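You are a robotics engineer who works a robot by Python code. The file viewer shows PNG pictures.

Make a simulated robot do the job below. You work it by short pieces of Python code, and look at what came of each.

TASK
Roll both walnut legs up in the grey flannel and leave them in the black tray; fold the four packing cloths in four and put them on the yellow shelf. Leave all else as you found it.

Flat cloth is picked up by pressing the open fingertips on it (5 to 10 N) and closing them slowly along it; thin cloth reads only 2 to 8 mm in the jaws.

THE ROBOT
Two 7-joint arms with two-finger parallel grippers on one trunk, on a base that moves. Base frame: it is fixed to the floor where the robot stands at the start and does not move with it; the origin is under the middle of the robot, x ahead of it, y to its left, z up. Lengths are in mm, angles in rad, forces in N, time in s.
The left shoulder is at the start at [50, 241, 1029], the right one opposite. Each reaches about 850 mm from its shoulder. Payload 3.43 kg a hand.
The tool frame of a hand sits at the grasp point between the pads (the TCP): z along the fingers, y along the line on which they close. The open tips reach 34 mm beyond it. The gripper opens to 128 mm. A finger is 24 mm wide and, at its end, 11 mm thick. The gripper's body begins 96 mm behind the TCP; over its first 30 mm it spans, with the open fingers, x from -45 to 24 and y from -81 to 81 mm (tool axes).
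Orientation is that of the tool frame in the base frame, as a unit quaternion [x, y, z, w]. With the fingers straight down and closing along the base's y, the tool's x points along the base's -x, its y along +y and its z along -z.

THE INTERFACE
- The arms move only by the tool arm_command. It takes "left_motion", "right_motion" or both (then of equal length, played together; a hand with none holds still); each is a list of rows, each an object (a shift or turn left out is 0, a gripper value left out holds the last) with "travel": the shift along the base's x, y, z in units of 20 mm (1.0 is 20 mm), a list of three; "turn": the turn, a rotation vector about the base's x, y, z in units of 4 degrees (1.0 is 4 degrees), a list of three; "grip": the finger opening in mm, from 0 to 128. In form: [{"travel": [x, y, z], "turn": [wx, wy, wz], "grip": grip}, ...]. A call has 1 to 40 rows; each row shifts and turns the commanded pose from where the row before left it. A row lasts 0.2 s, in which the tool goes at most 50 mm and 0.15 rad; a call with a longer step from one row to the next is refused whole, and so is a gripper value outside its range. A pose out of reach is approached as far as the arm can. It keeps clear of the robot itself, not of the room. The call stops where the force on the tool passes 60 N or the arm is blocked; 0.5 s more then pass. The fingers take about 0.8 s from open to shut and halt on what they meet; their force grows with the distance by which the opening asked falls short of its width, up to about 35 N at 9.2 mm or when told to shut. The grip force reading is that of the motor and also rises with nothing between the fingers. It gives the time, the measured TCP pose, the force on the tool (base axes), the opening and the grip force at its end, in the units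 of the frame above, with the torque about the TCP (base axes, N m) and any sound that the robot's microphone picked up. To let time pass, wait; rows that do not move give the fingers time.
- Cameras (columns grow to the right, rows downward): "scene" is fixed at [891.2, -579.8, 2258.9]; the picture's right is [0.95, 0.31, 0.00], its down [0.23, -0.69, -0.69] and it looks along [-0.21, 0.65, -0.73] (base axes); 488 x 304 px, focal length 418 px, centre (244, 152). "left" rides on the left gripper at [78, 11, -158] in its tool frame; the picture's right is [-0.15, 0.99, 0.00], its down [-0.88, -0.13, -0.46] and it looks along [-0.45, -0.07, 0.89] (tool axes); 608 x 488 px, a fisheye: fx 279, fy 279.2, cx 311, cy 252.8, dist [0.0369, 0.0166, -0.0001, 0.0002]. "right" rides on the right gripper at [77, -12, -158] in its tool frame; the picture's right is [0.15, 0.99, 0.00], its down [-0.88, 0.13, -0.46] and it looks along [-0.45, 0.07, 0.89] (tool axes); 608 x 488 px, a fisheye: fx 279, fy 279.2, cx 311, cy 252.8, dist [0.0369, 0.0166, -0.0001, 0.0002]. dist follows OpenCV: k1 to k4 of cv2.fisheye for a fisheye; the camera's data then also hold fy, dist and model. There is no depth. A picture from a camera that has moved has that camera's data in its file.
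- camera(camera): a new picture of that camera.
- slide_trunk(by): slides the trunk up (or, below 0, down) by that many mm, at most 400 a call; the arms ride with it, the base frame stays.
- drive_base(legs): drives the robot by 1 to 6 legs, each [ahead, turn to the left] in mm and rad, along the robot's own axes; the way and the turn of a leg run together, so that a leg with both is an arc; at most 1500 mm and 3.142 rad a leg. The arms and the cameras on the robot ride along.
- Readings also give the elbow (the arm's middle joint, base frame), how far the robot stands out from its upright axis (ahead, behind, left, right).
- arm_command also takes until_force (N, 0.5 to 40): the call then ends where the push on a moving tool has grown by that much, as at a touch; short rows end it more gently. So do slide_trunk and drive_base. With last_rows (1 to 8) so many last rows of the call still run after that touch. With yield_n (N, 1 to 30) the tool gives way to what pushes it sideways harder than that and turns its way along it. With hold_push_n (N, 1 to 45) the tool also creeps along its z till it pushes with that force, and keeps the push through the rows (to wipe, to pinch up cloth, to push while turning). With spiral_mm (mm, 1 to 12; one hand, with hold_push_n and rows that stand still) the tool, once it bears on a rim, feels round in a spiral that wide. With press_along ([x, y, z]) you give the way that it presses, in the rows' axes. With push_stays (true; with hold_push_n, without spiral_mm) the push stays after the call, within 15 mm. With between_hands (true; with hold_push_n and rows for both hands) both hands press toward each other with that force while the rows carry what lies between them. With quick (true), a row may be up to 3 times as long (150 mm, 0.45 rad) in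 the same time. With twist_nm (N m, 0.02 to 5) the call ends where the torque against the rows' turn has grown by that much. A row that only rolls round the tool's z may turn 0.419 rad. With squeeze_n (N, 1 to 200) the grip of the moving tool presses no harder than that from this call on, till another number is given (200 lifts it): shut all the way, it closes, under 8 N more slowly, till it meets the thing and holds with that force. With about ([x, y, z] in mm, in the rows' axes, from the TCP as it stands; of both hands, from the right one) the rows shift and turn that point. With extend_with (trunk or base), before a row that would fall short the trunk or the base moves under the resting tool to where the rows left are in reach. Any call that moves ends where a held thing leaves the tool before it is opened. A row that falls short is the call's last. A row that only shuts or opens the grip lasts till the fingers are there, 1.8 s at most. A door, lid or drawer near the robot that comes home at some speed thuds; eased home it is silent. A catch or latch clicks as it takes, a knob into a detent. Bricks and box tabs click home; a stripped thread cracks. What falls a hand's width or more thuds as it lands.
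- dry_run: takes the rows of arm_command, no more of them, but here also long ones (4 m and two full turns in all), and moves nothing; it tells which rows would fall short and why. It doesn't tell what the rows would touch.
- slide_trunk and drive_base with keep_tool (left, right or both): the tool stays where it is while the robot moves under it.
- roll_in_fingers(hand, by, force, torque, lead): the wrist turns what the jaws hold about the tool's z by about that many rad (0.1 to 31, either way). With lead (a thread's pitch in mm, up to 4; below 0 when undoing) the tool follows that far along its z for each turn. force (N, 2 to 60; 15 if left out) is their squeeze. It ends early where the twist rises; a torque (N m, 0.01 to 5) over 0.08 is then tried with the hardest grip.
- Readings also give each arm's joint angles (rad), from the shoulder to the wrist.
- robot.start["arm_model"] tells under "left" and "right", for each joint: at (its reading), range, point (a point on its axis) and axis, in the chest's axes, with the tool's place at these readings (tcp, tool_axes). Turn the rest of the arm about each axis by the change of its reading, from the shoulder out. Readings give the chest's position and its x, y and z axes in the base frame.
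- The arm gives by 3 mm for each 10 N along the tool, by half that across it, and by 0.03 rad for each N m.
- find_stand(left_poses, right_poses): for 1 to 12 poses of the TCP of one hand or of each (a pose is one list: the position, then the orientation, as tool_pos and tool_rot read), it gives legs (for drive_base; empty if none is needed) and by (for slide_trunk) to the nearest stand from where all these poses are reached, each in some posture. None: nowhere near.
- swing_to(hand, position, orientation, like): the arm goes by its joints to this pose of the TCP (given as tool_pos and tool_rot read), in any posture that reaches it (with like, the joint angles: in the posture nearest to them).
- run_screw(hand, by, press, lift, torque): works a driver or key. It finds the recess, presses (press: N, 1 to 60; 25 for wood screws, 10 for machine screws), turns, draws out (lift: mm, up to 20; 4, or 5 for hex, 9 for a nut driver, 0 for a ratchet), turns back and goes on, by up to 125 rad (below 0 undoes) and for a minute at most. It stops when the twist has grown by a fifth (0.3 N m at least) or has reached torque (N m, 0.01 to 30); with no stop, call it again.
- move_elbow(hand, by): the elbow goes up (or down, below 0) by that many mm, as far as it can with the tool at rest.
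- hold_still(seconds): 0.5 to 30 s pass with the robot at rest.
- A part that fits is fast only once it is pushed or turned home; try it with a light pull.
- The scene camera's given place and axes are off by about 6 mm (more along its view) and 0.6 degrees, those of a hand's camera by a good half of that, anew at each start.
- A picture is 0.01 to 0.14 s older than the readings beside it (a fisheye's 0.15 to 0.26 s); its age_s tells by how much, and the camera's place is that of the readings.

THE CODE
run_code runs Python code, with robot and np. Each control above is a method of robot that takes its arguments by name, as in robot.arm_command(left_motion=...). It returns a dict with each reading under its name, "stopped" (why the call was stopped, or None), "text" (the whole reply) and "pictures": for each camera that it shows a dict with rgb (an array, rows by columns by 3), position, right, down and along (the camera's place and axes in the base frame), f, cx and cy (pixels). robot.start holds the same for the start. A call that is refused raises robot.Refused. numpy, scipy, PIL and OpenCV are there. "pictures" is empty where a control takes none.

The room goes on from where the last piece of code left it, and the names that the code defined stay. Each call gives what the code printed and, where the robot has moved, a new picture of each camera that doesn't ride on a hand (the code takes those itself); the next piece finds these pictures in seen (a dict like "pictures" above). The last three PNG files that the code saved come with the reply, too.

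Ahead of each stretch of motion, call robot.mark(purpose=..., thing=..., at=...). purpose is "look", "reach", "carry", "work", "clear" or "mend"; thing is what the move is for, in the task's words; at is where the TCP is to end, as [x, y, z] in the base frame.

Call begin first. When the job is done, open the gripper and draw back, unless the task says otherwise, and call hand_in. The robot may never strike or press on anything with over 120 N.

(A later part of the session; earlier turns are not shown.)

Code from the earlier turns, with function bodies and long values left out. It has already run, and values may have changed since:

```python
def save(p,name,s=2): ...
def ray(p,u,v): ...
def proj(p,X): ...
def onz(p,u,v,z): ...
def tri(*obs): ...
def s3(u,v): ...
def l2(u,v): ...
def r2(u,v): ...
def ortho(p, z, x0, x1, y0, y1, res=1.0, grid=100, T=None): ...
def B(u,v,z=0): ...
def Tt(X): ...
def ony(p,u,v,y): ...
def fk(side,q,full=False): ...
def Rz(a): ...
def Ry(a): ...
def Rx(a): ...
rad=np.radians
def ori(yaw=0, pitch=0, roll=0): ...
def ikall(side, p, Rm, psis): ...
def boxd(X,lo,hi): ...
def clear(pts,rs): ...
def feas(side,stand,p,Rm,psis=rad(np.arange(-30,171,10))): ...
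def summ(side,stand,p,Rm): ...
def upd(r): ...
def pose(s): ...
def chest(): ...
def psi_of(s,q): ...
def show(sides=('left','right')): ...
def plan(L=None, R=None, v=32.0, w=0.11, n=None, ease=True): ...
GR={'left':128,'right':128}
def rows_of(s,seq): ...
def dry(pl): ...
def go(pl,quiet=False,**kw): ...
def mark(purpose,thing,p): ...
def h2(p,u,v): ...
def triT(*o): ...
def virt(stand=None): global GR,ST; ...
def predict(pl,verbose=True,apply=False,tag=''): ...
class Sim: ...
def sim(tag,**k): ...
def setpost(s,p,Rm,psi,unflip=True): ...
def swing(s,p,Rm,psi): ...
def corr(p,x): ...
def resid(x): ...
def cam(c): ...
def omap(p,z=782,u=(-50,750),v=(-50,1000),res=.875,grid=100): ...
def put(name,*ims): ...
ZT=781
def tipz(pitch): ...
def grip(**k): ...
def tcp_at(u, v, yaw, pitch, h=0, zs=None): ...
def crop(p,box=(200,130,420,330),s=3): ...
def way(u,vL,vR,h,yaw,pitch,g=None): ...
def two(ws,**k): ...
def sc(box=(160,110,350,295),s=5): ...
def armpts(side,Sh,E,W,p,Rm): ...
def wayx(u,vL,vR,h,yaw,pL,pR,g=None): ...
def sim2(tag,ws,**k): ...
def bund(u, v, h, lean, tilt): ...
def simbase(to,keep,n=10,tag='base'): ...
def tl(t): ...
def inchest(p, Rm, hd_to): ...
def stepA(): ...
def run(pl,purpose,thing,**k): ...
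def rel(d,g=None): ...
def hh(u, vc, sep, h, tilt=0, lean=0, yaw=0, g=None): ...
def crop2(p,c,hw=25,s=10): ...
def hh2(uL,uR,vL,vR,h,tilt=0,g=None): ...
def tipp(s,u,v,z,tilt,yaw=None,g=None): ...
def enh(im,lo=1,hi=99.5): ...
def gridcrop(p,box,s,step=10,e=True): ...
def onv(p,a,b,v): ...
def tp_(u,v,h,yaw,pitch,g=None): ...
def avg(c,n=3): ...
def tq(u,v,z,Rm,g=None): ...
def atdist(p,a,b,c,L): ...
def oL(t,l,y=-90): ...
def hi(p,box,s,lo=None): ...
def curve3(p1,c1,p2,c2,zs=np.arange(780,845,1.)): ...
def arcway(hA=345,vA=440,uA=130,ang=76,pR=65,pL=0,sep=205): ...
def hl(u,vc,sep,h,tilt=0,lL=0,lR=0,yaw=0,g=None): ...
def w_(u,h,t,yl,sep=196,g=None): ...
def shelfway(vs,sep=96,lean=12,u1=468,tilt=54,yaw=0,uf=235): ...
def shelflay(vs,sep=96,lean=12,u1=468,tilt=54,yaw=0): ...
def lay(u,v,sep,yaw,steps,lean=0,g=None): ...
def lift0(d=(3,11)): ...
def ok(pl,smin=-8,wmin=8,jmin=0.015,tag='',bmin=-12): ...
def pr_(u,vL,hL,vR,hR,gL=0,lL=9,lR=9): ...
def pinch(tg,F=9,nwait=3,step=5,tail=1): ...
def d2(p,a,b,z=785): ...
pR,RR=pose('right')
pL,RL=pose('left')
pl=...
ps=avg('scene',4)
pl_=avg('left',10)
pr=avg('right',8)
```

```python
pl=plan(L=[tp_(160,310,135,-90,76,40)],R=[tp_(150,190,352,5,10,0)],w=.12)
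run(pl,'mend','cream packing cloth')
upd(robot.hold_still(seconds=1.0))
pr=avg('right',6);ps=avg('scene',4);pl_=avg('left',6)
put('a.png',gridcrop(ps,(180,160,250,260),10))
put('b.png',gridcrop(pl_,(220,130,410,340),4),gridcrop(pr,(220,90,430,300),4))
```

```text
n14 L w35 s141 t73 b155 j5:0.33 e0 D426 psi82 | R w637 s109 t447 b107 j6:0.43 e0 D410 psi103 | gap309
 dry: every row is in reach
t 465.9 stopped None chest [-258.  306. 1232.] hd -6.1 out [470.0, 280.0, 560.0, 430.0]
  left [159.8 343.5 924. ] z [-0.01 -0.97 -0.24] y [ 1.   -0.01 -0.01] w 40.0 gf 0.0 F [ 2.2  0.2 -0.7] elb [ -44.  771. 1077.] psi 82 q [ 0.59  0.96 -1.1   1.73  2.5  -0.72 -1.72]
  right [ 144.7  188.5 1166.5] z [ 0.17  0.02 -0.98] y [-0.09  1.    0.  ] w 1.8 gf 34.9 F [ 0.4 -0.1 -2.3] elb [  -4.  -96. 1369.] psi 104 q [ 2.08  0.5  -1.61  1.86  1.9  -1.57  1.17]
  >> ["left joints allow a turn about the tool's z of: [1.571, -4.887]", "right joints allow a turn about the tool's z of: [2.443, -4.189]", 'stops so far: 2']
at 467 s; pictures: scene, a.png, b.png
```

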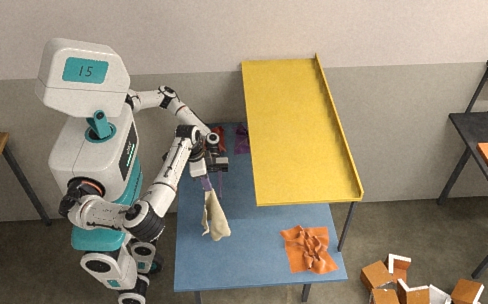

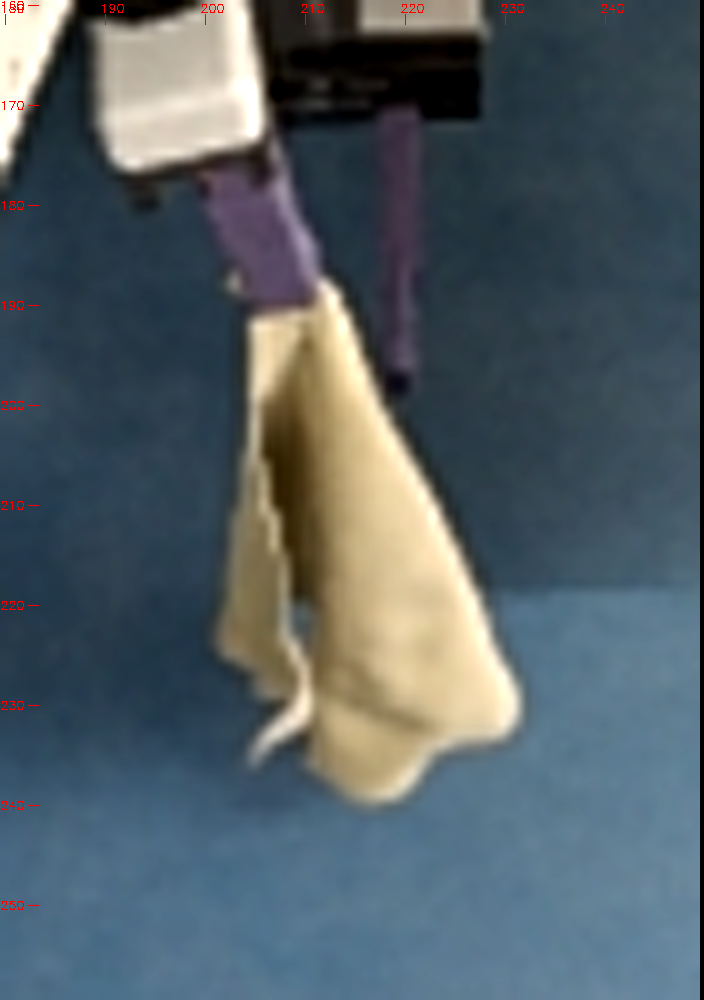

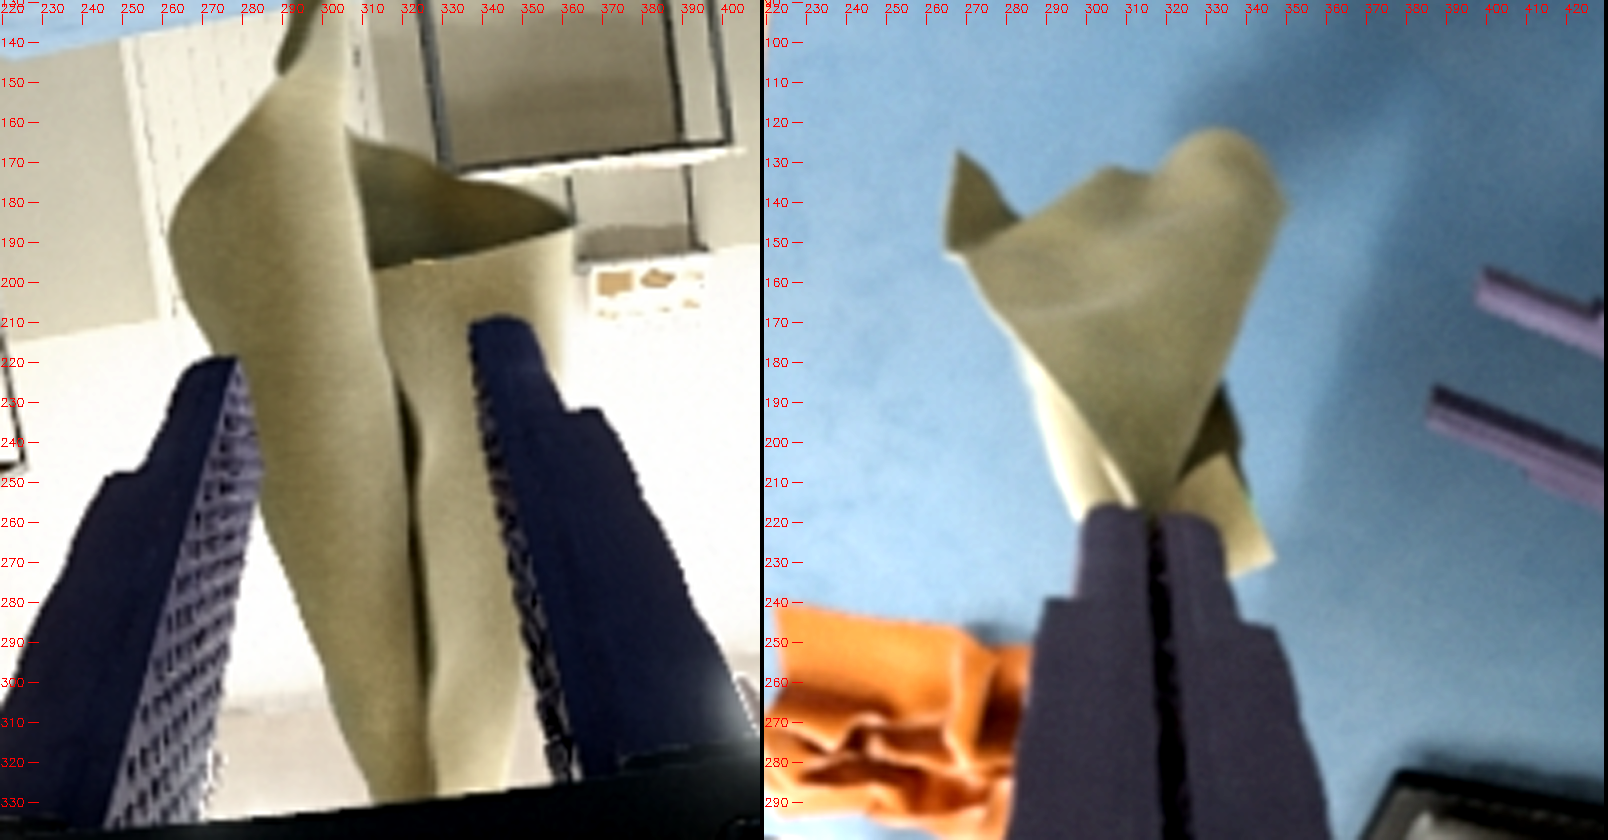

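```python
pr=avg('right',8);ps=avg('scene',8);pl_=avg('left',8)
put('a.png',gridcrop(pl_,(240,80,390,340),4),gridcrop(pr,(250,105,360,250),7))
put('b.png',gridcrop(ps,(192,180,240,248),15,5))
for a in[(267.5,127),(264.5,152),(306,131),(333,122),(350,141)]:
    print(a,[(lambda X:(X.round(0).tolist(),np.array(proj(ps,B(*X))).ravel()[:2].round(1).tolist(),np.array(proj(pl_,B(*X))).ravel()[:2].round(0).tolist()))(Tt(onz(pr,*a,z))) for z in(820,900)])
```

```text
(267.5, 127) [([155.0, 103.0, 820.0], [214.7, 256.8], [306.0, 143.0]), ([136.0, 113.0, 900.0], [208.4, 243.9], [300.0, 199.0])]
(264.5, 152) [([202.0, 106.0, 820.0], [226.8, 255.4], [338.0, 138.0]), ([175.0, 115.0, 900.0], [218.9, 242.7], [327.0, 195.0])]
(306, 131) [([148.0, 170.0, 820.0], [212.4, 241.7], [296.0, 136.0]), ([130.0, 169.0, 900.0], [206.6, 231.1], [291.0, 202.0])]
(333, 122) [([121.0, 212.0, 820.0], [205.5, 233.2], [268.0, 133.0]), ([108.0, 204.0, 900.0], [200.6, 223.9], [268.0, 206.0])]
(350, 141) [([146.0, 250.0, 820.0], [211.6, 224.9], [286.0, 121.0]), ([129.0, 235.0, 900.0], [206.0, 216.7], [283.0, 205.0])]
at 470 s; pictures: a.png, b.png
```

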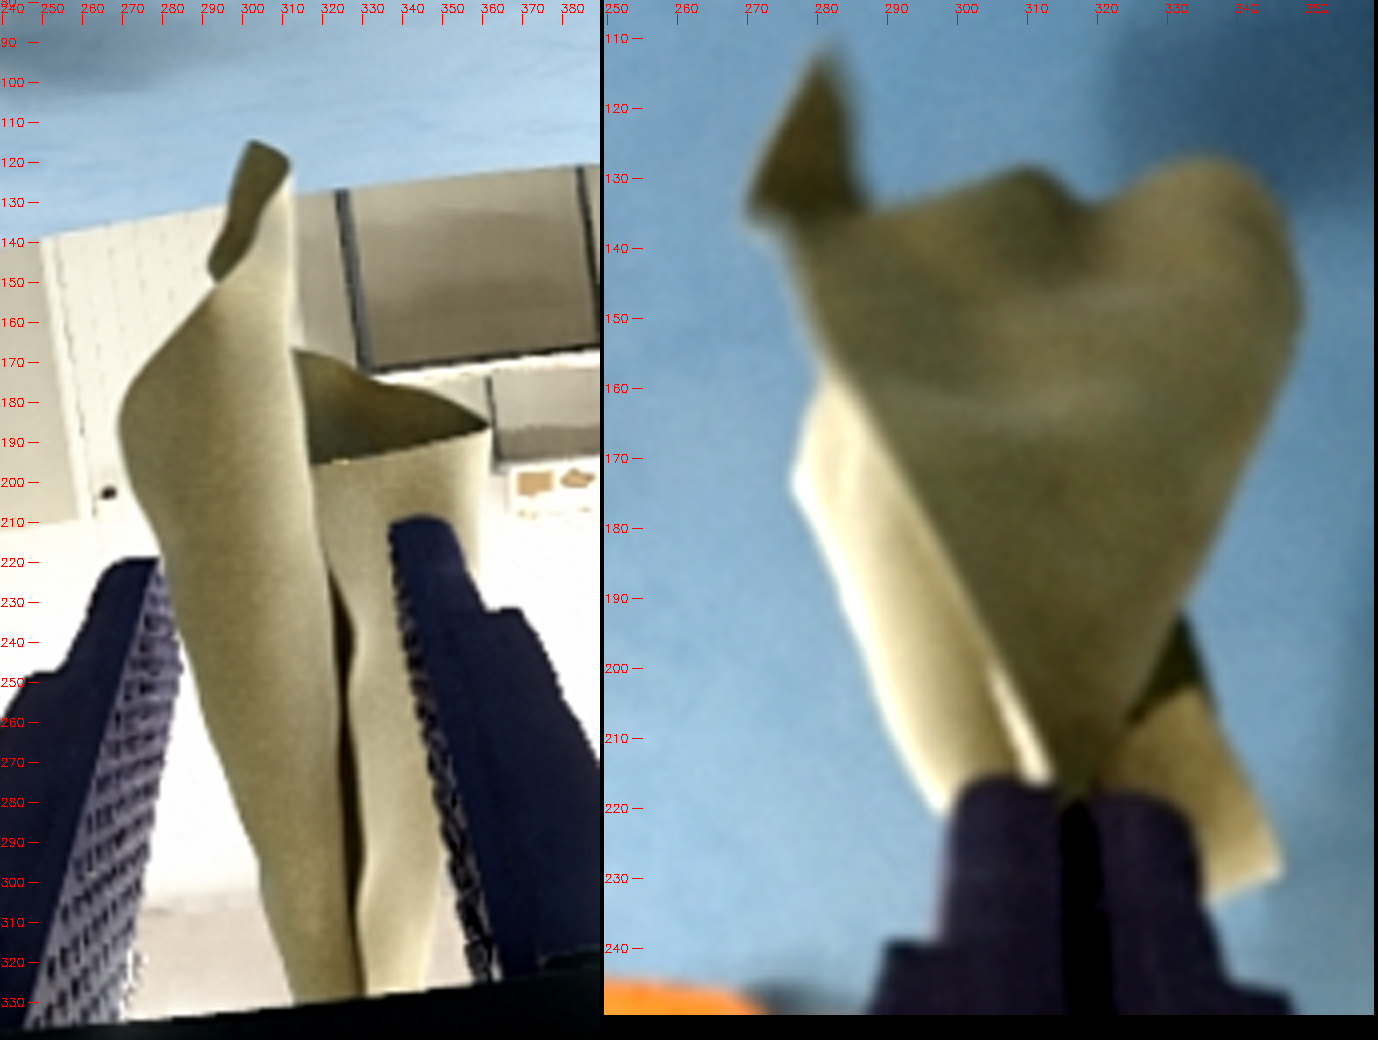

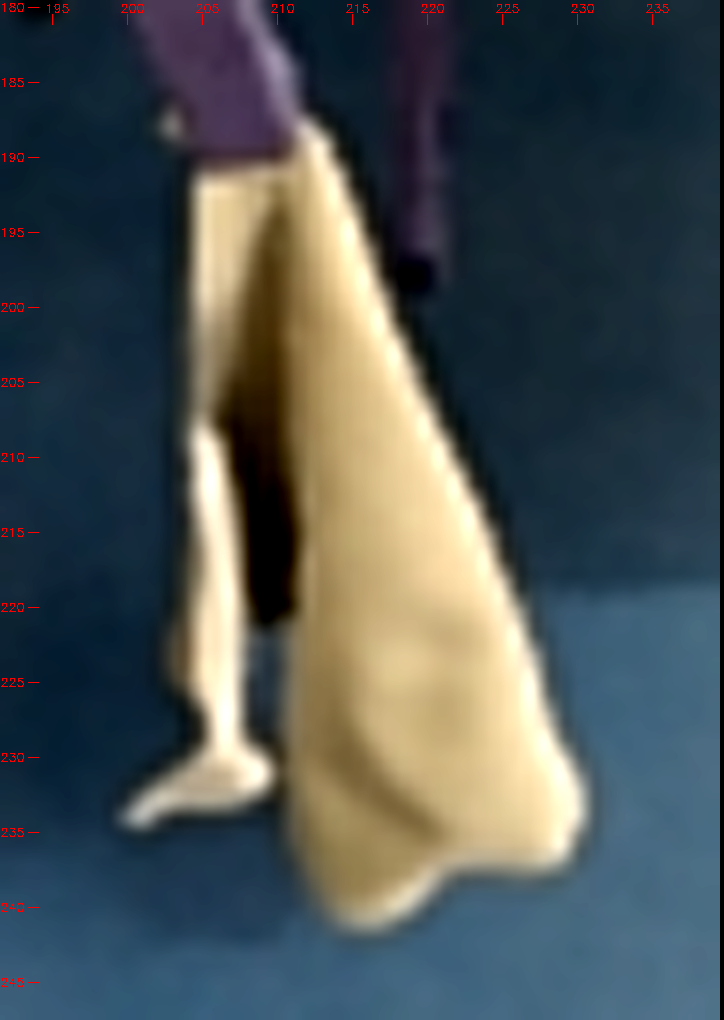

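```python
pl=plan(R=[tp_(155,185,352,-88,-4,0)],w=.1)
run(pl,'mend','cream packing cloth')
upd(robot.hold_still(seconds=3.0))
pr=avg('right',3);ps=avg('scene',3);pl_=avg('left',3)
put('a.png',gridcrop(ps,(185,170,250,250),12))
put('b.png',gridcrop(pl_,(220,90,410,340),4),gridcrop(pr,(220,90,430,300),4))
```

```text
n18 R w629 s114 t450 b101 j7:0.42 e0 D438 psi111 | gap312
 dry: every row is in reach
t 475.4 stopped None chest [-258.  306. 1232.] hd -6.1 out [490.0, 280.0, 560.0, 430.0]
  right [ 154.7  182.7 1166.5] z [-0.01  0.07 -1.  ] y [ 1.    0.03 -0.  ] w 1.8 gf 34.8 F [-0.5 -0.4 -2. ] elb [  -9.  -85. 1390.] psi 111 q [ 2.17  0.46 -1.8   1.67  2.15 -1.52  2.58]
  >> ["right joints allow a turn about the tool's z of: [0.873, -5.76]", 'stops so far: 2']
at 478 s; pictures: scene, a.png, b.png
```

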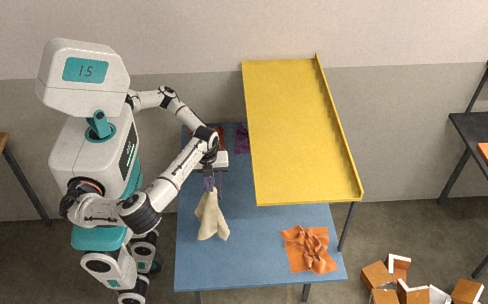

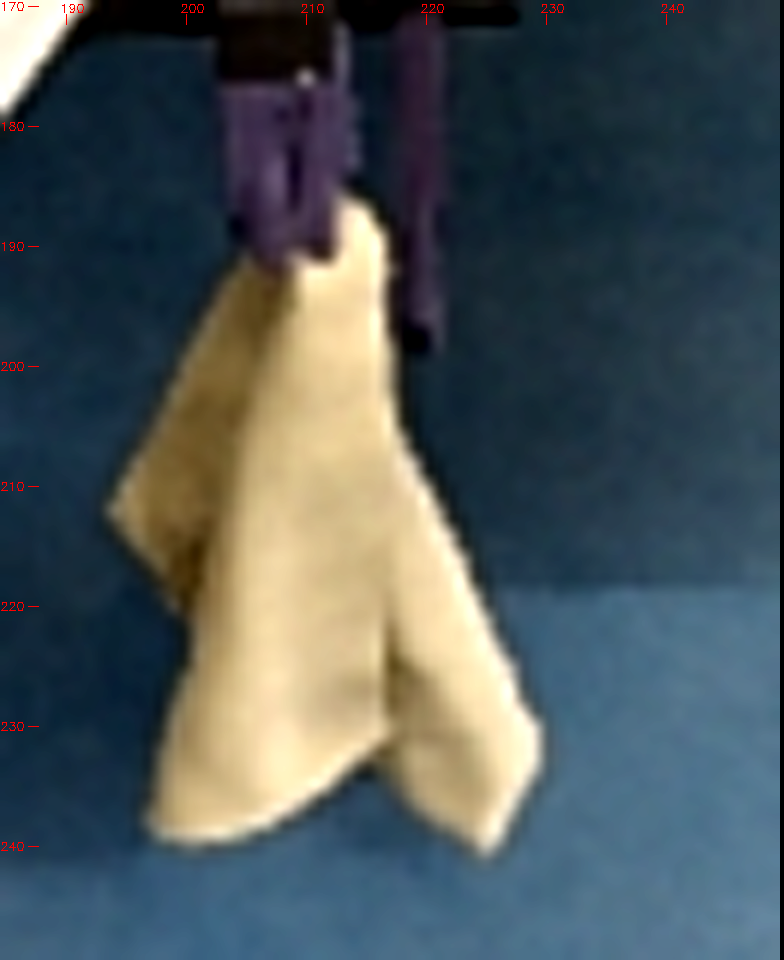

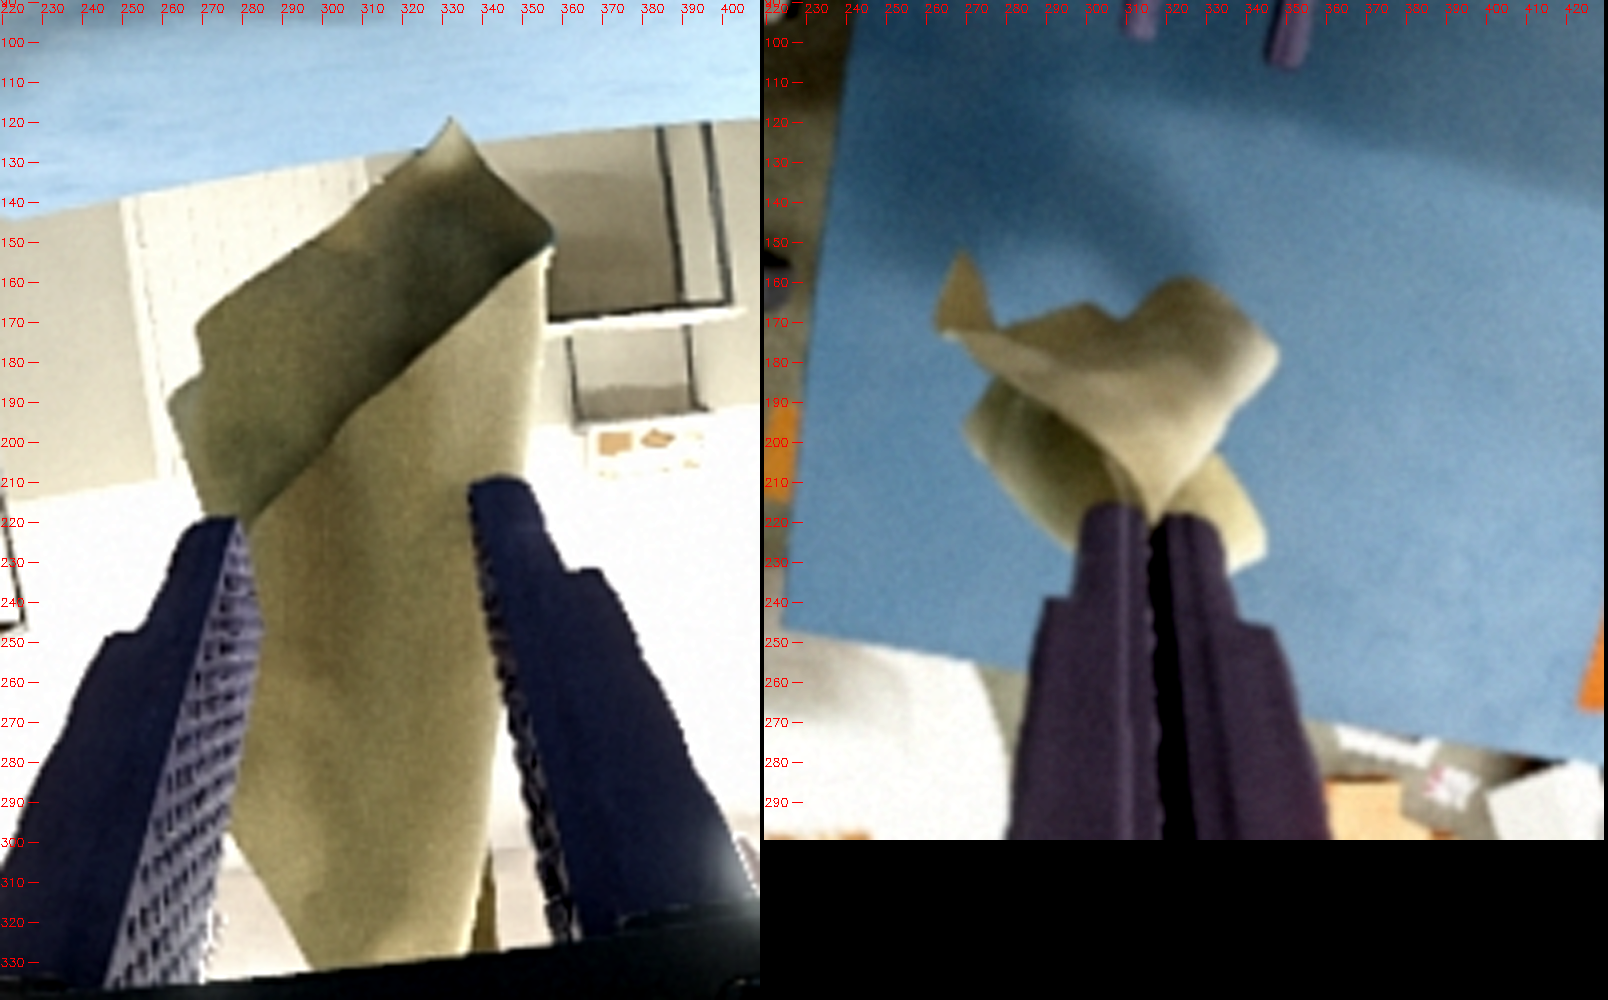

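```python
pr=avg('right',4);ps=avg('scene',4)
put('a.png',gridcrop(pr,(250,135,330,225),9),gridcrop(ps,(185,185,215,230),18,5))
for a in[(269,151),(262.5,171)]:
    print(a,triT((pr,*a),(ps,193.3,212)),[(lambda X:(X.round(0).tolist(),np.array(proj(ps,B(*X))).ravel()[:2].round(1).tolist(),np.array(proj(pl_,B(*X))).ravel()[:2].round(0).tolist()))(Tt(onz(pr,*a,z))) for z in(900,930,960,990)])
```

```text
(269, 151) (array([ 85.7, 227.9, 946.5]), [2.2, 2.2]) [([82.0, 225.0, 900.0], [194.0, 219.6], [241.0, 211.0]), ([86.0, 227.0, 930.0], [194.3, 214.7], [249.0, 238.0]), ([90.0, 229.0, 960.0], [194.6, 209.7], [257.0, 265.0]), ([93.0, 230.0, 990.0], [194.9, 204.6], [265.0, 291.0])]
(262.5, 171) (array([ 87.4, 203.7, 980.7]), [0.6, 0.6]) [([77.0, 193.0, 900.0], [192.5, 226.7], [245.0, 210.0]), ([81.0, 197.0, 930.0], [192.9, 221.3], [252.0, 234.0]), ([85.0, 201.0, 960.0], [193.3, 215.9], [259.0, 259.0]), ([89.0, 205.0, 990.0], [193.7, 210.2], [266.0, 284.0])]
at 478 s; pictures: a.png
```

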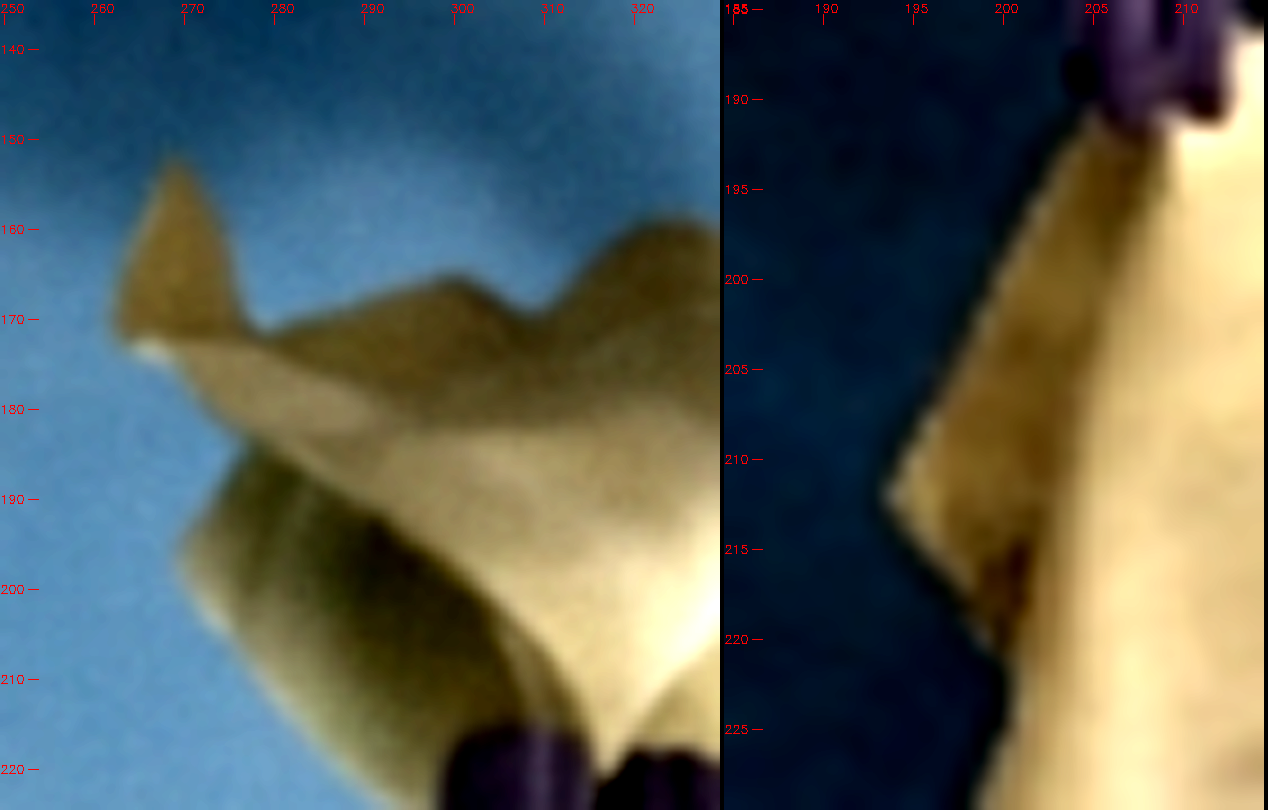

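```python
run(plan(L=[tq(88,262,948,ori(-82,78),40)],v=22),'mend','cream packing cloth')
pr=avg('right',5);pl_=avg('left',6)
put('a.png',gridcrop(pl_,(240,150,400,330),5),gridcrop(pr,(235,95,335,215),7))
```

```text
n6 L w57 s166 t74 b61 j5:0.35 e0 D418 psi81 | gap310
 dry: every row is in reach
t 480.6 stopped None chest [-258.  306. 1232.] hd -6.1 out [490.0, 280.0, 560.0, 430.0]
  left [ 84.2 295.  954.8] z [ 0.14 -0.97 -0.21] y [0.99 0.15 0.  ] w 40.0 gf 0.0 F [ 1.5  0.3 -1.9] elb [ -73.  787. 1079.] psi 80 q [ 0.45  1.03 -1.17  2.14  2.32 -0.24 -1.57]
  >> ["left joints allow a turn about the tool's z of: [1.745, -5.061]", 'stops so far: 2']
at 481 s; pictures: scene, a.png
```

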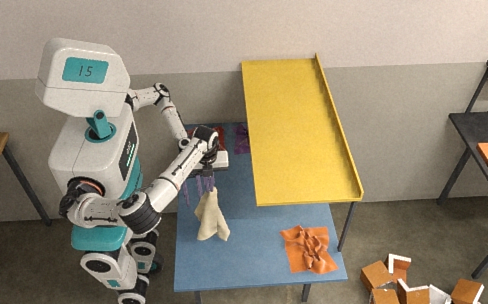

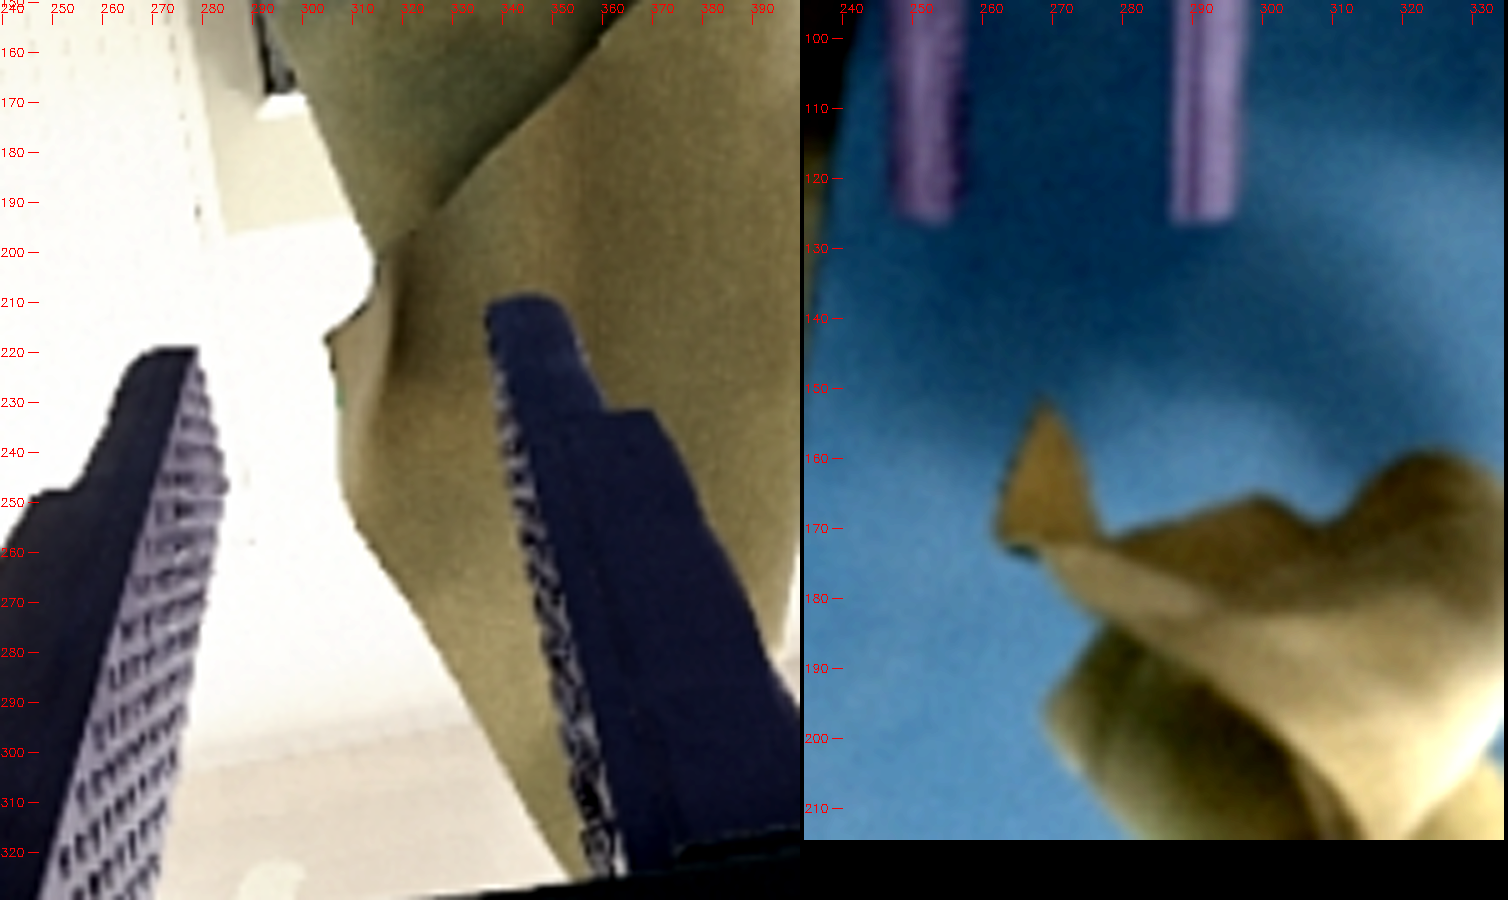

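```python
X,e=triT((pl_,304.5,217.5),(pr,269,151));print(X,e,triT((pl_,309,250),(pr,262.5,171)))
assert np.linalg.norm(X-[87,225,940])<20
run(plan(L=[tq(X[0]+4,X[1]-22,X[2]+5,ori(-84,78),30)],v=16),'mend','cream packing cloth',quiet=True)
a=gridcrop(cam('left'),(260,170,380,290),5);b=gridcrop(cam('right'),(235,110,335,215),6)
upd(robot.arm_command(left_motion=[{'grip':g} for g in(20.,12.,0.)]+[{}]));GR['left']=0;show(('left',))
put('a.png',a,b);put('b.png',gridcrop(cam('left'),(260,170,380,290),5),gridcrop(cam('right'),(235,110,335,215),6))
```

```text
[ 87.3 227.7 944.2] [0.3, 0.3] (array([ 87.9, 203.5, 979.2]), [0.2, 0.2])
          n6 L w61 s193 t97 b63 j4:0.37 e0 D343 psi78 | gap274
 dry: every row is in reach
t 484.5 stopped None chest [-258.  306. 1232.] hd -6.1 out [490.0, 280.0, 530.0, 430.0]
  left [ 87.5 238.5 956.5] z [ 0.1  -0.97 -0.2 ] y [1.  0.1 0. ] w 1.8 gf 35.2 F [ 1.3 -0.3 -2.3] elb [ -20.  749. 1071.] psi 77 q [ 0.7   0.87 -1.4   2.08  2.18 -0.14 -1.38]
  >> ["left joints allow a turn about the tool's z of: [1.92, -4.887]", 'stops so far: 2']
at 485 s; pictures: scene, a.png, b.png
```

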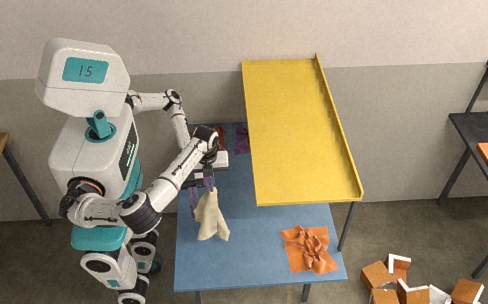

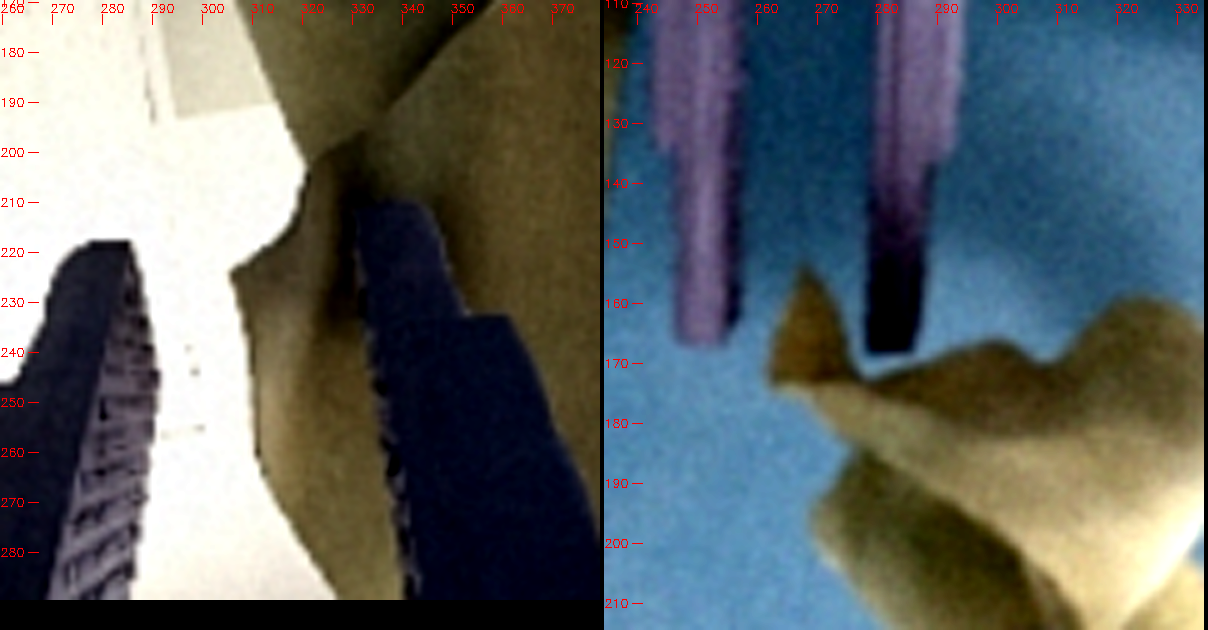

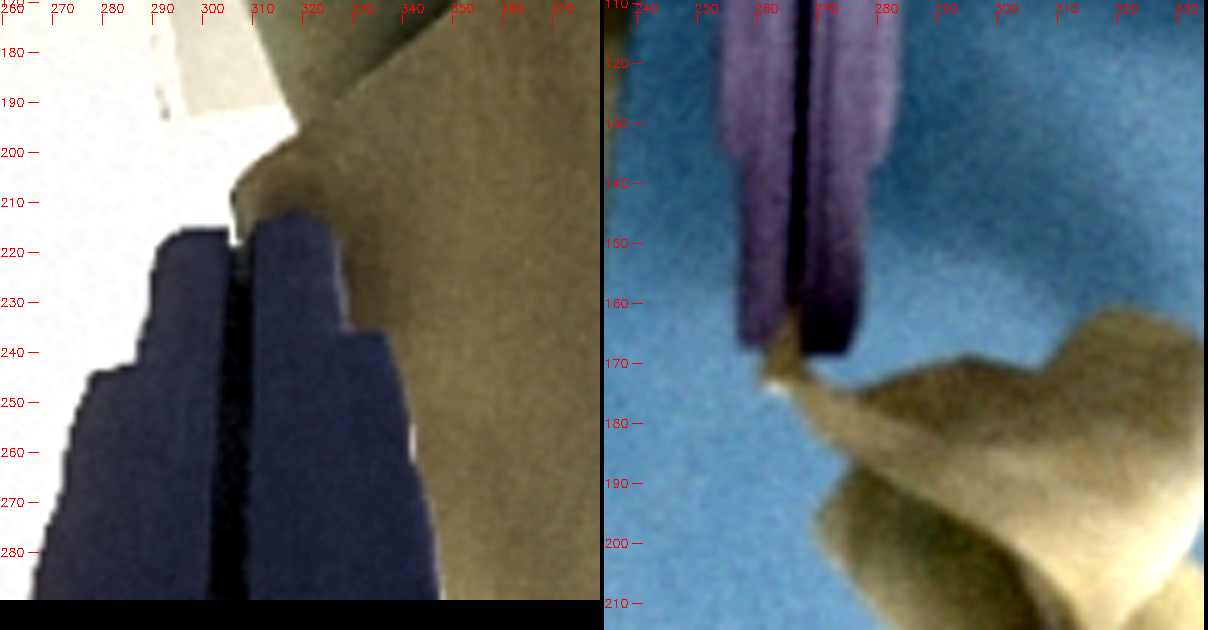

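```python
ws=[]
for f,sep in((.3,192),(.65,191),(1,190)):
    a=rad(70*(1-f));az=rad(163-73*min(1,f*1.25));Rr=np.array([155-50*f,185+55*f,352-84*f])
    Lp=Rr+sep*np.array([np.cos(a)*np.cos(az),np.cos(a)*np.sin(az),-np.sin(a)])
    ws.append((tp_(*Lp,-84-6*f,78*(1-f)+8*f),tp_(*Rr,-88-34*f,-4-4*f)))
pl=two(ws,v=28)
run(pl,'mend','cream packing cloth')
upd(robot.hold_still(seconds=0.6))
pr=avg('right',4);ps=avg('scene',4);pl_=avg('left',4)
put('a.png',gridcrop(ps,(170,125,245,245),8))
put('b.png',crop(pl_,(200,100,420,330),3),crop(pr,(150,20,470,330),2))
```

```text
n13 L w45 s114 t109 b34 j5:0.00 e22 D328 psi122 | R w599 s110 t376 b58 j7:0.03 e0 D435 psi158 | gap99
  NOT RUN
Traceback (most recent call last):
  File "code172", line 7, in <module>
    run(pl,'mend','cream packing cloth')
    ~~~^^^^^^^^^^^^^^^^^^^^^^^^^^^^^^^^^
  File "code56", line 13, in run
    if not ok(pl,**kw):raise SystemExit('plan refused')
                       ^^^^^^^^^^^^^^^^^^^^^^^^^^^^^^^^
SystemExit: plan refused
at 485 s; pictures: none, as the robot has not moved
```

```python
def pathA(pL,yR,uE,yL=(-86,-88,-90)):
    ws=[]
    for k,(f,sep) in enumerate(((.3,192),(.65,191),(1,190))):
        a=rad(70*(1-f));az=rad(163-73*min(1,f*1.6));Rr=np.array([155+(uE-155)*f,185+55*f,352-84*min(1,f*1.3)])
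        Lp=Rr+sep*np.array([np.cos(a)*np.cos(az),np.cos(a)*np.sin(az),-np.sin(a)])
        ws.append((tp_(*Lp,yL[k],pL[k]),tp_(*Rr,-88+(yR+88)*f,-4-4*f)))
    return ws
for pL in((50,25,8),(62,35,8),(45,15,5)):
    for yL in((-86,-88,-90),(-100,-100,-90)):
        predict(two(pathA(pL,-108,135,yL),v=28),tag=str(pL)+str(yL[0]))
```

```text
(50, 25, 8)-86 n13 L w81 s75 t108 b56 j5:0.00 e33 D337 psi122 | R w593 s87 t376 b80 j7:0.03 e0 D437 psi134 | gap92
 (50, 25, 8)-100 n14 L w68 s66 t106 b73 j4:0.30 e0 D346 psi108 | R w593 s87 t376 b81 j7:0.03 e0 D437 psi133 | gap92
 (62, 35, 8)-86 n14 L w37 s75 t106 b55 j4:0.18 e0 D337 psi114 | R w593 s87 t376 b81 j7:0.03 e0 D436 psi133 | gap92
 (62, 35, 8)-100 n14 L w42 s64 t105 b73 j4:0.37 e0 D354 psi90 | R w593 s87 t376 b81 j7:0.03 e0 D436 psi133 | gap92
 (45, 15, 5)-86 n15 L w89 s74 t108 b57 j5:0.00 e37 D341 psi127 | R w593 s87 t376 b80 j7:0.03 e0 D437 psi134 | gap83
 (45, 15, 5)-100 n15 L w87 s70 t107 b73 j3:0.25 e0 D345 psi124 | R w593 s87 t376 b80 j7:0.04 e0 D437 psi134 | gap83
at 485 s; pictures: none, as the robot has not moved
```

```python
def pw(u,v,h,psi,t,yR,sep=190,g=None,lL=6,lR=0):
    d=np.array([-np.sin(rad(psi)),np.cos(rad(psi)),0])*sep/2;c=np.array([u,v,ZT+h]);T_=Rz(rad(psi))@Ry(-rad(t))@Rz(-rad(psi))
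    return (tq(*(c+d),T_@ori(-90+psi,lL),g),tq(*(c-d),T_@ori(yR,lR),g))
def pathB(psi,yR,u,v):
    e=pw(u,v,268,psi,0,yR);R1=e[1][0]+34*e[1][1][:,2]-[0,0,ZT];ws=[]
    for k,(f,sep) in enumerate(((.3,192),(.65,191))):
        a=rad(70*(1-f));az=rad(163-(73-psi)*min(1,f*1.6));Rr=np.array([155,185,352.])*(1-f)+R1*f
        Lp=Rr+sep*np.array([np.cos(a)*np.cos(az),np.cos(a)*np.sin(az),-np.sin(a)])
        ws.append((tp_(*Lp,(-98,-92)[k],(58,32)[k]),tp_(*Rr,-88+(yR+88)*f,-4*(1-f))))
    return ws+[e]
def layB(psi,yR,u,v):
    c,s=np.cos(rad(psi)),np.sin(rad(psi))
    return [pw(u+d*c,v+d*s,h,psi,t,yR) for d,h,t in((2,228,0),(66,162,6),(146,80,12),(206,24,16),(222,12,16))]
for psi,yR,u,v in((20,-92,100,270),(25,-88,100,255),(15,-95,100,280)):
    with Sim():
        predict(two(pathB(psi,yR,u,v),v=28),apply=True,tag='hang %d'%psi)
        predict(two(layB(psi,yR,u,v),v=28),apply=True,tag='lay')
```

```text
hang 20  n15 L w67 s132 t107 b63 j4:0.17 e0 D336 psi125 | R w621 s87 t379 b102 j7:0.22 e0 D436 psi115 | gap62
 lay      n14 L w183 s86 t102 b67 j3:0.03 e0 D434 psi137 | R w565 s29 t102 b52 j7:0.18 e0 D563 psi114 | gap62
 hang 25  n16 L w83 s141 t107 b62 j4:0.14 e0 D336 psi135 | R w631 s79 t379 b102 j7:0.33 e0 D437 psi113 | gap63
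 lay      n14 L w222 s98 t102 b63 j3:0.02 e0 D422 psi137 | R w563 s26 t102 b51 j7:0.28 e0 D565 psi112 | gap63
 hang 15  n15 L w58 s123 t107 b63 j4:0.19 e0 D336 psi118 | R w614 s95 t379 b100 j7:0.14 e0 D436 psi116 | gap61
 lay      n14 L w160 s75 t102 b72 j3:0.17 e0 D446 psi128 | R w571 s34 t102 b54 j7:0.09 e0 D558 psi116 | gap61
at 485 s; pictures: none, as the robot has not moved
```

```python
def pathB(psi,yR,u,v,yl=(-98,-92),pp=(58,32)):
    e=pw(u,v,268,psi,0,yR);R1=e[1][0]+34*e[1][1][:,2]-[0,0,ZT];ws=[]
    for k,(f,sep) in enumerate(((.3,192),(.65,191))):
        a=rad(70*(1-f));az=rad(163-(73-psi)*min(1,f*1.6));Rr=np.array([155,185,352.])*(1-f)+R1*f
        Lp=Rr+sep*np.array([np.cos(a)*np.cos(az),np.cos(a)*np.sin(az),-np.sin(a)])
        ws.append((tp_(*Lp,yl[k],pp[k]),tp_(*Rr,-88+(yR+88)*f,-4*(1-f))))
    return ws+[e]
for yl,pp in(((-105,-105),(66,42)),((-110,-110),(70,45)),((-100,-100),(72,48)),((-115,-105),(60,35))):
    with Sim():
        predict(two(pathB(18,-93,105,280,yl,pp),v=28),apply=True,tag=str(yl+pp))
        predict(two(layB(18,-93,105,280),v=28),apply=True,tag='lay')
```

```text
(-105, -105, 66, 42) n17 L w48 s108 t104 b72 j4:0.24 e0 D342 psi96 | R w612 s86 t379 b99 j7:0.20 e0 D437 psi115 | gap62
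 lay      n14 L w139 s78 t102 b73 j4:0.24 e0 D442 psi103 | R w561 s27 t102 b49 j7:0.15 e0 D567 psi114 | gap62
 (-110, -110, 70, 45) n19 L w54 s99 t101 b73 j4:0.25 e0 D372 psi92 | R w612 s86 t379 b99 j7:0.20 e0 D437 psi115 | gap62
 lay      n14 L w136 s78 t102 b73 j4:0.24 e0 D442 psi99 | R w561 s27 t102 b49 j7:0.15 e0 D567 psi114 | gap62
 (-100, -100, 72, 48) n16 L w34 s114 t103 b68 j4:0.20 e0 D340 psi90 | R w612 s86 t379 b99 j7:0.20 e0 D436 psi115 | gap62
 lay      n14 L w135 s78 t102 b73 j4:0.24 e0 D442 psi98 | R w561 s27 t102 b49 j7:0.15 e0 D567 psi114 | gap62
 (-115, -105, 60, 35) n19 L w62 s104 t103 b73 j4:0.25 e0 D365 psi98 | R w612 s86 t379 b99 j7:0.20 e0 D437 psi115 | gap62
 lay      n14 L w141 s78 t102 b73 j4:0.24 e0 D442 psi106 | R w561 s27 t102 b49 j7:0.15 e0 D567 psi114 | gap62
at 485 s; pictures: none, as the robot has not moved
```

```python
run(two(pathB(18,-93,105,280,(-105,-105),(66,42)),v=28),'mend','cream packing cloth')
upd(robot.hold_still(seconds=0.8))
pr=avg('right',4);ps=avg('scene',4);pl_=avg('left',4)
put('a.png',gridcrop(ps,(170,145,245,265),8))
put('b.png',crop(pl_,(200,100,420,330),3),crop(pr,(150,0,470,330),2))
```

```text
n17 L w48 s108 t104 b72 j4:0.24 e0 D342 psi96 | R w612 s86 t379 b99 j7:0.20 e0 D437 psi115 | gap62
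 dry: every row is in reach
t 488.4 stopped None chest [-258.  306. 1232.] hd -6.1 out [470.0, 280.0, 480.0, 420.0]
  left [  75.1  373.5 1082.7] z [ 0.03 -0.09 -1.  ] y [0.95 0.31 0.  ] w 1.8 gf 35.4 F [ 0.  -1.7 -1.2] elb [  73.  696. 1315.] psi 98 q [ 1.91  0.69 -1.6   2.24  1.85 -1.47  0.4 ]
  right [ 134.6  189.5 1083.3] z [-0. -0. -1.] y [ 1.   -0.06 -0.  ] w 1.8 gf 35.3 F [-0.  -0.6 -1.5] elb [   6.  -76. 1375.] psi 116 q [ 2.11  0.43 -1.91  1.84  2.02 -1.36  2.81]
  >> ["left joints allow a turn about the tool's z of: [3.491, -3.316]", "right joints allow a turn about the tool's z of: [0.698, -5.934]", 'stops so far: 2']
at 489 s; pictures: scene, a.png, b.png
```

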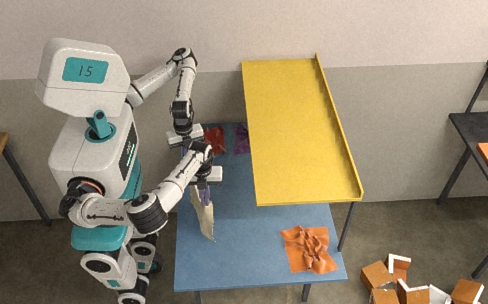

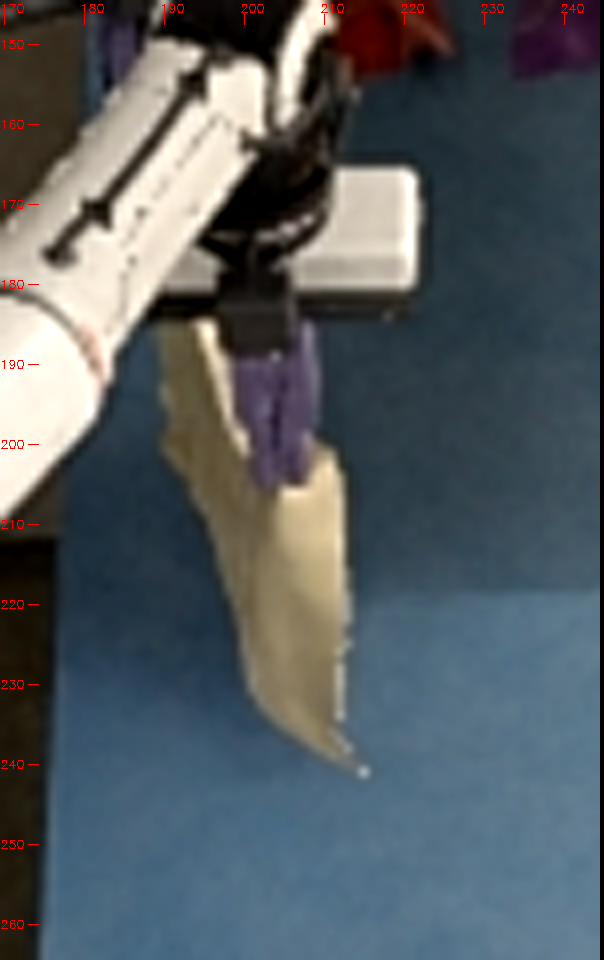

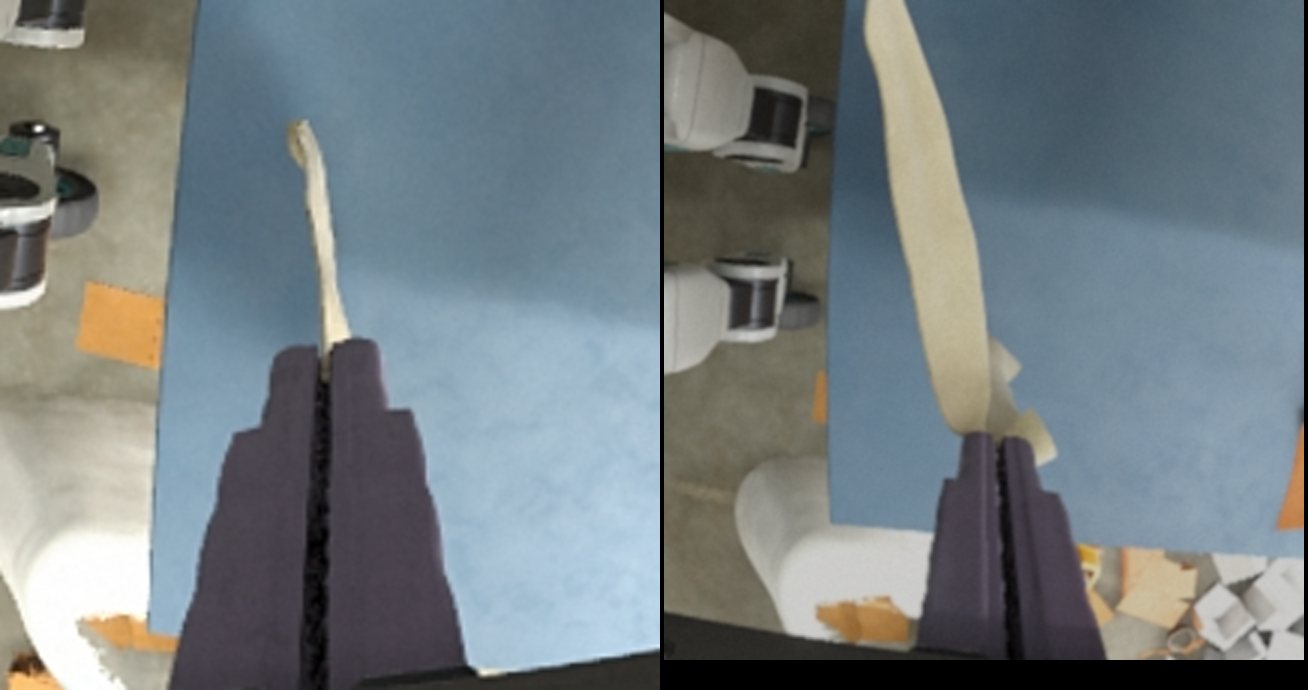

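```python
run(two(layB(18,-93,105,280),v=[22,30,30,26,12]),'mend','cream packing cloth',quiet=True)
c,s=np.cos(rad(18)),np.sin(rad(18))
ws=[pw(105+222*c,280+222*s,13,18,16,-93,g=34),pw(105+216*c,280+216*s,46,18,16,-90,g=34),pw(105+150*c,280+150*s,70,18,8,0,205,38,3),hl(105+100*c,280+100*s-10,222,78,0,0,0,18,40)]
run(two(ws,v=[.35,18,30,30],w=.14),'reach','cream packing cloth')
pl_=avg('left',5);pr=avg('right',5)
put('b.png',omap(pl_,784,(20,390),(280,520),.4,20),omap(pr,784,(20,390),(110,350),.4,20))
```

```text
n15 L w141 s78 t102 b73 j4:0.23 e0 D442 psi106 | R w561 s26 t102 b49 j7:0.16 e0 D567 psi114 | gap62
 dry: every row is in reach
          n32 L w151 s62 t103 b127 j3:0.58 e0 D442 psi101 | R w561 s2 t102 b49 j2:0.37 e0 D567 psi109 | gap56
 dry: every row is in reach
t 499.6 stopped None chest [-258.  306. 1232.] hd -6.1 out [570.0, 280.0, 480.0, 370.0]
  left [166.5 406.5 892.6] z [ 0.01  0.01 -1.  ] y [0.95 0.31 0.01] w 41.0 gf 0.0 F [ 1.3  1.5 -0.6] elb [  94.  681. 1226.] psi 102 q [ 1.57  0.64 -1.92  1.9   1.45 -1.25  0.14]
  right [234.9 194.8 893. ] z [ 0.01  0.01 -1.  ] y [-0.95 -0.31 -0.01] w 40.7 gf 0.1 F [1.  0.5 0.1] elb [  64.  -29. 1237.] psi 109 q [ 1.61  0.25 -1.97  1.38  1.69 -1.19 -0.89]
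  >> ["left joints allow a turn about the tool's z of: [3.142, -2.793]", "right joints allow a turn about the tool's z of: [4.014, -2.094]", 'stops so far: 2']
at 500 s; pictures: scene, b.png
```

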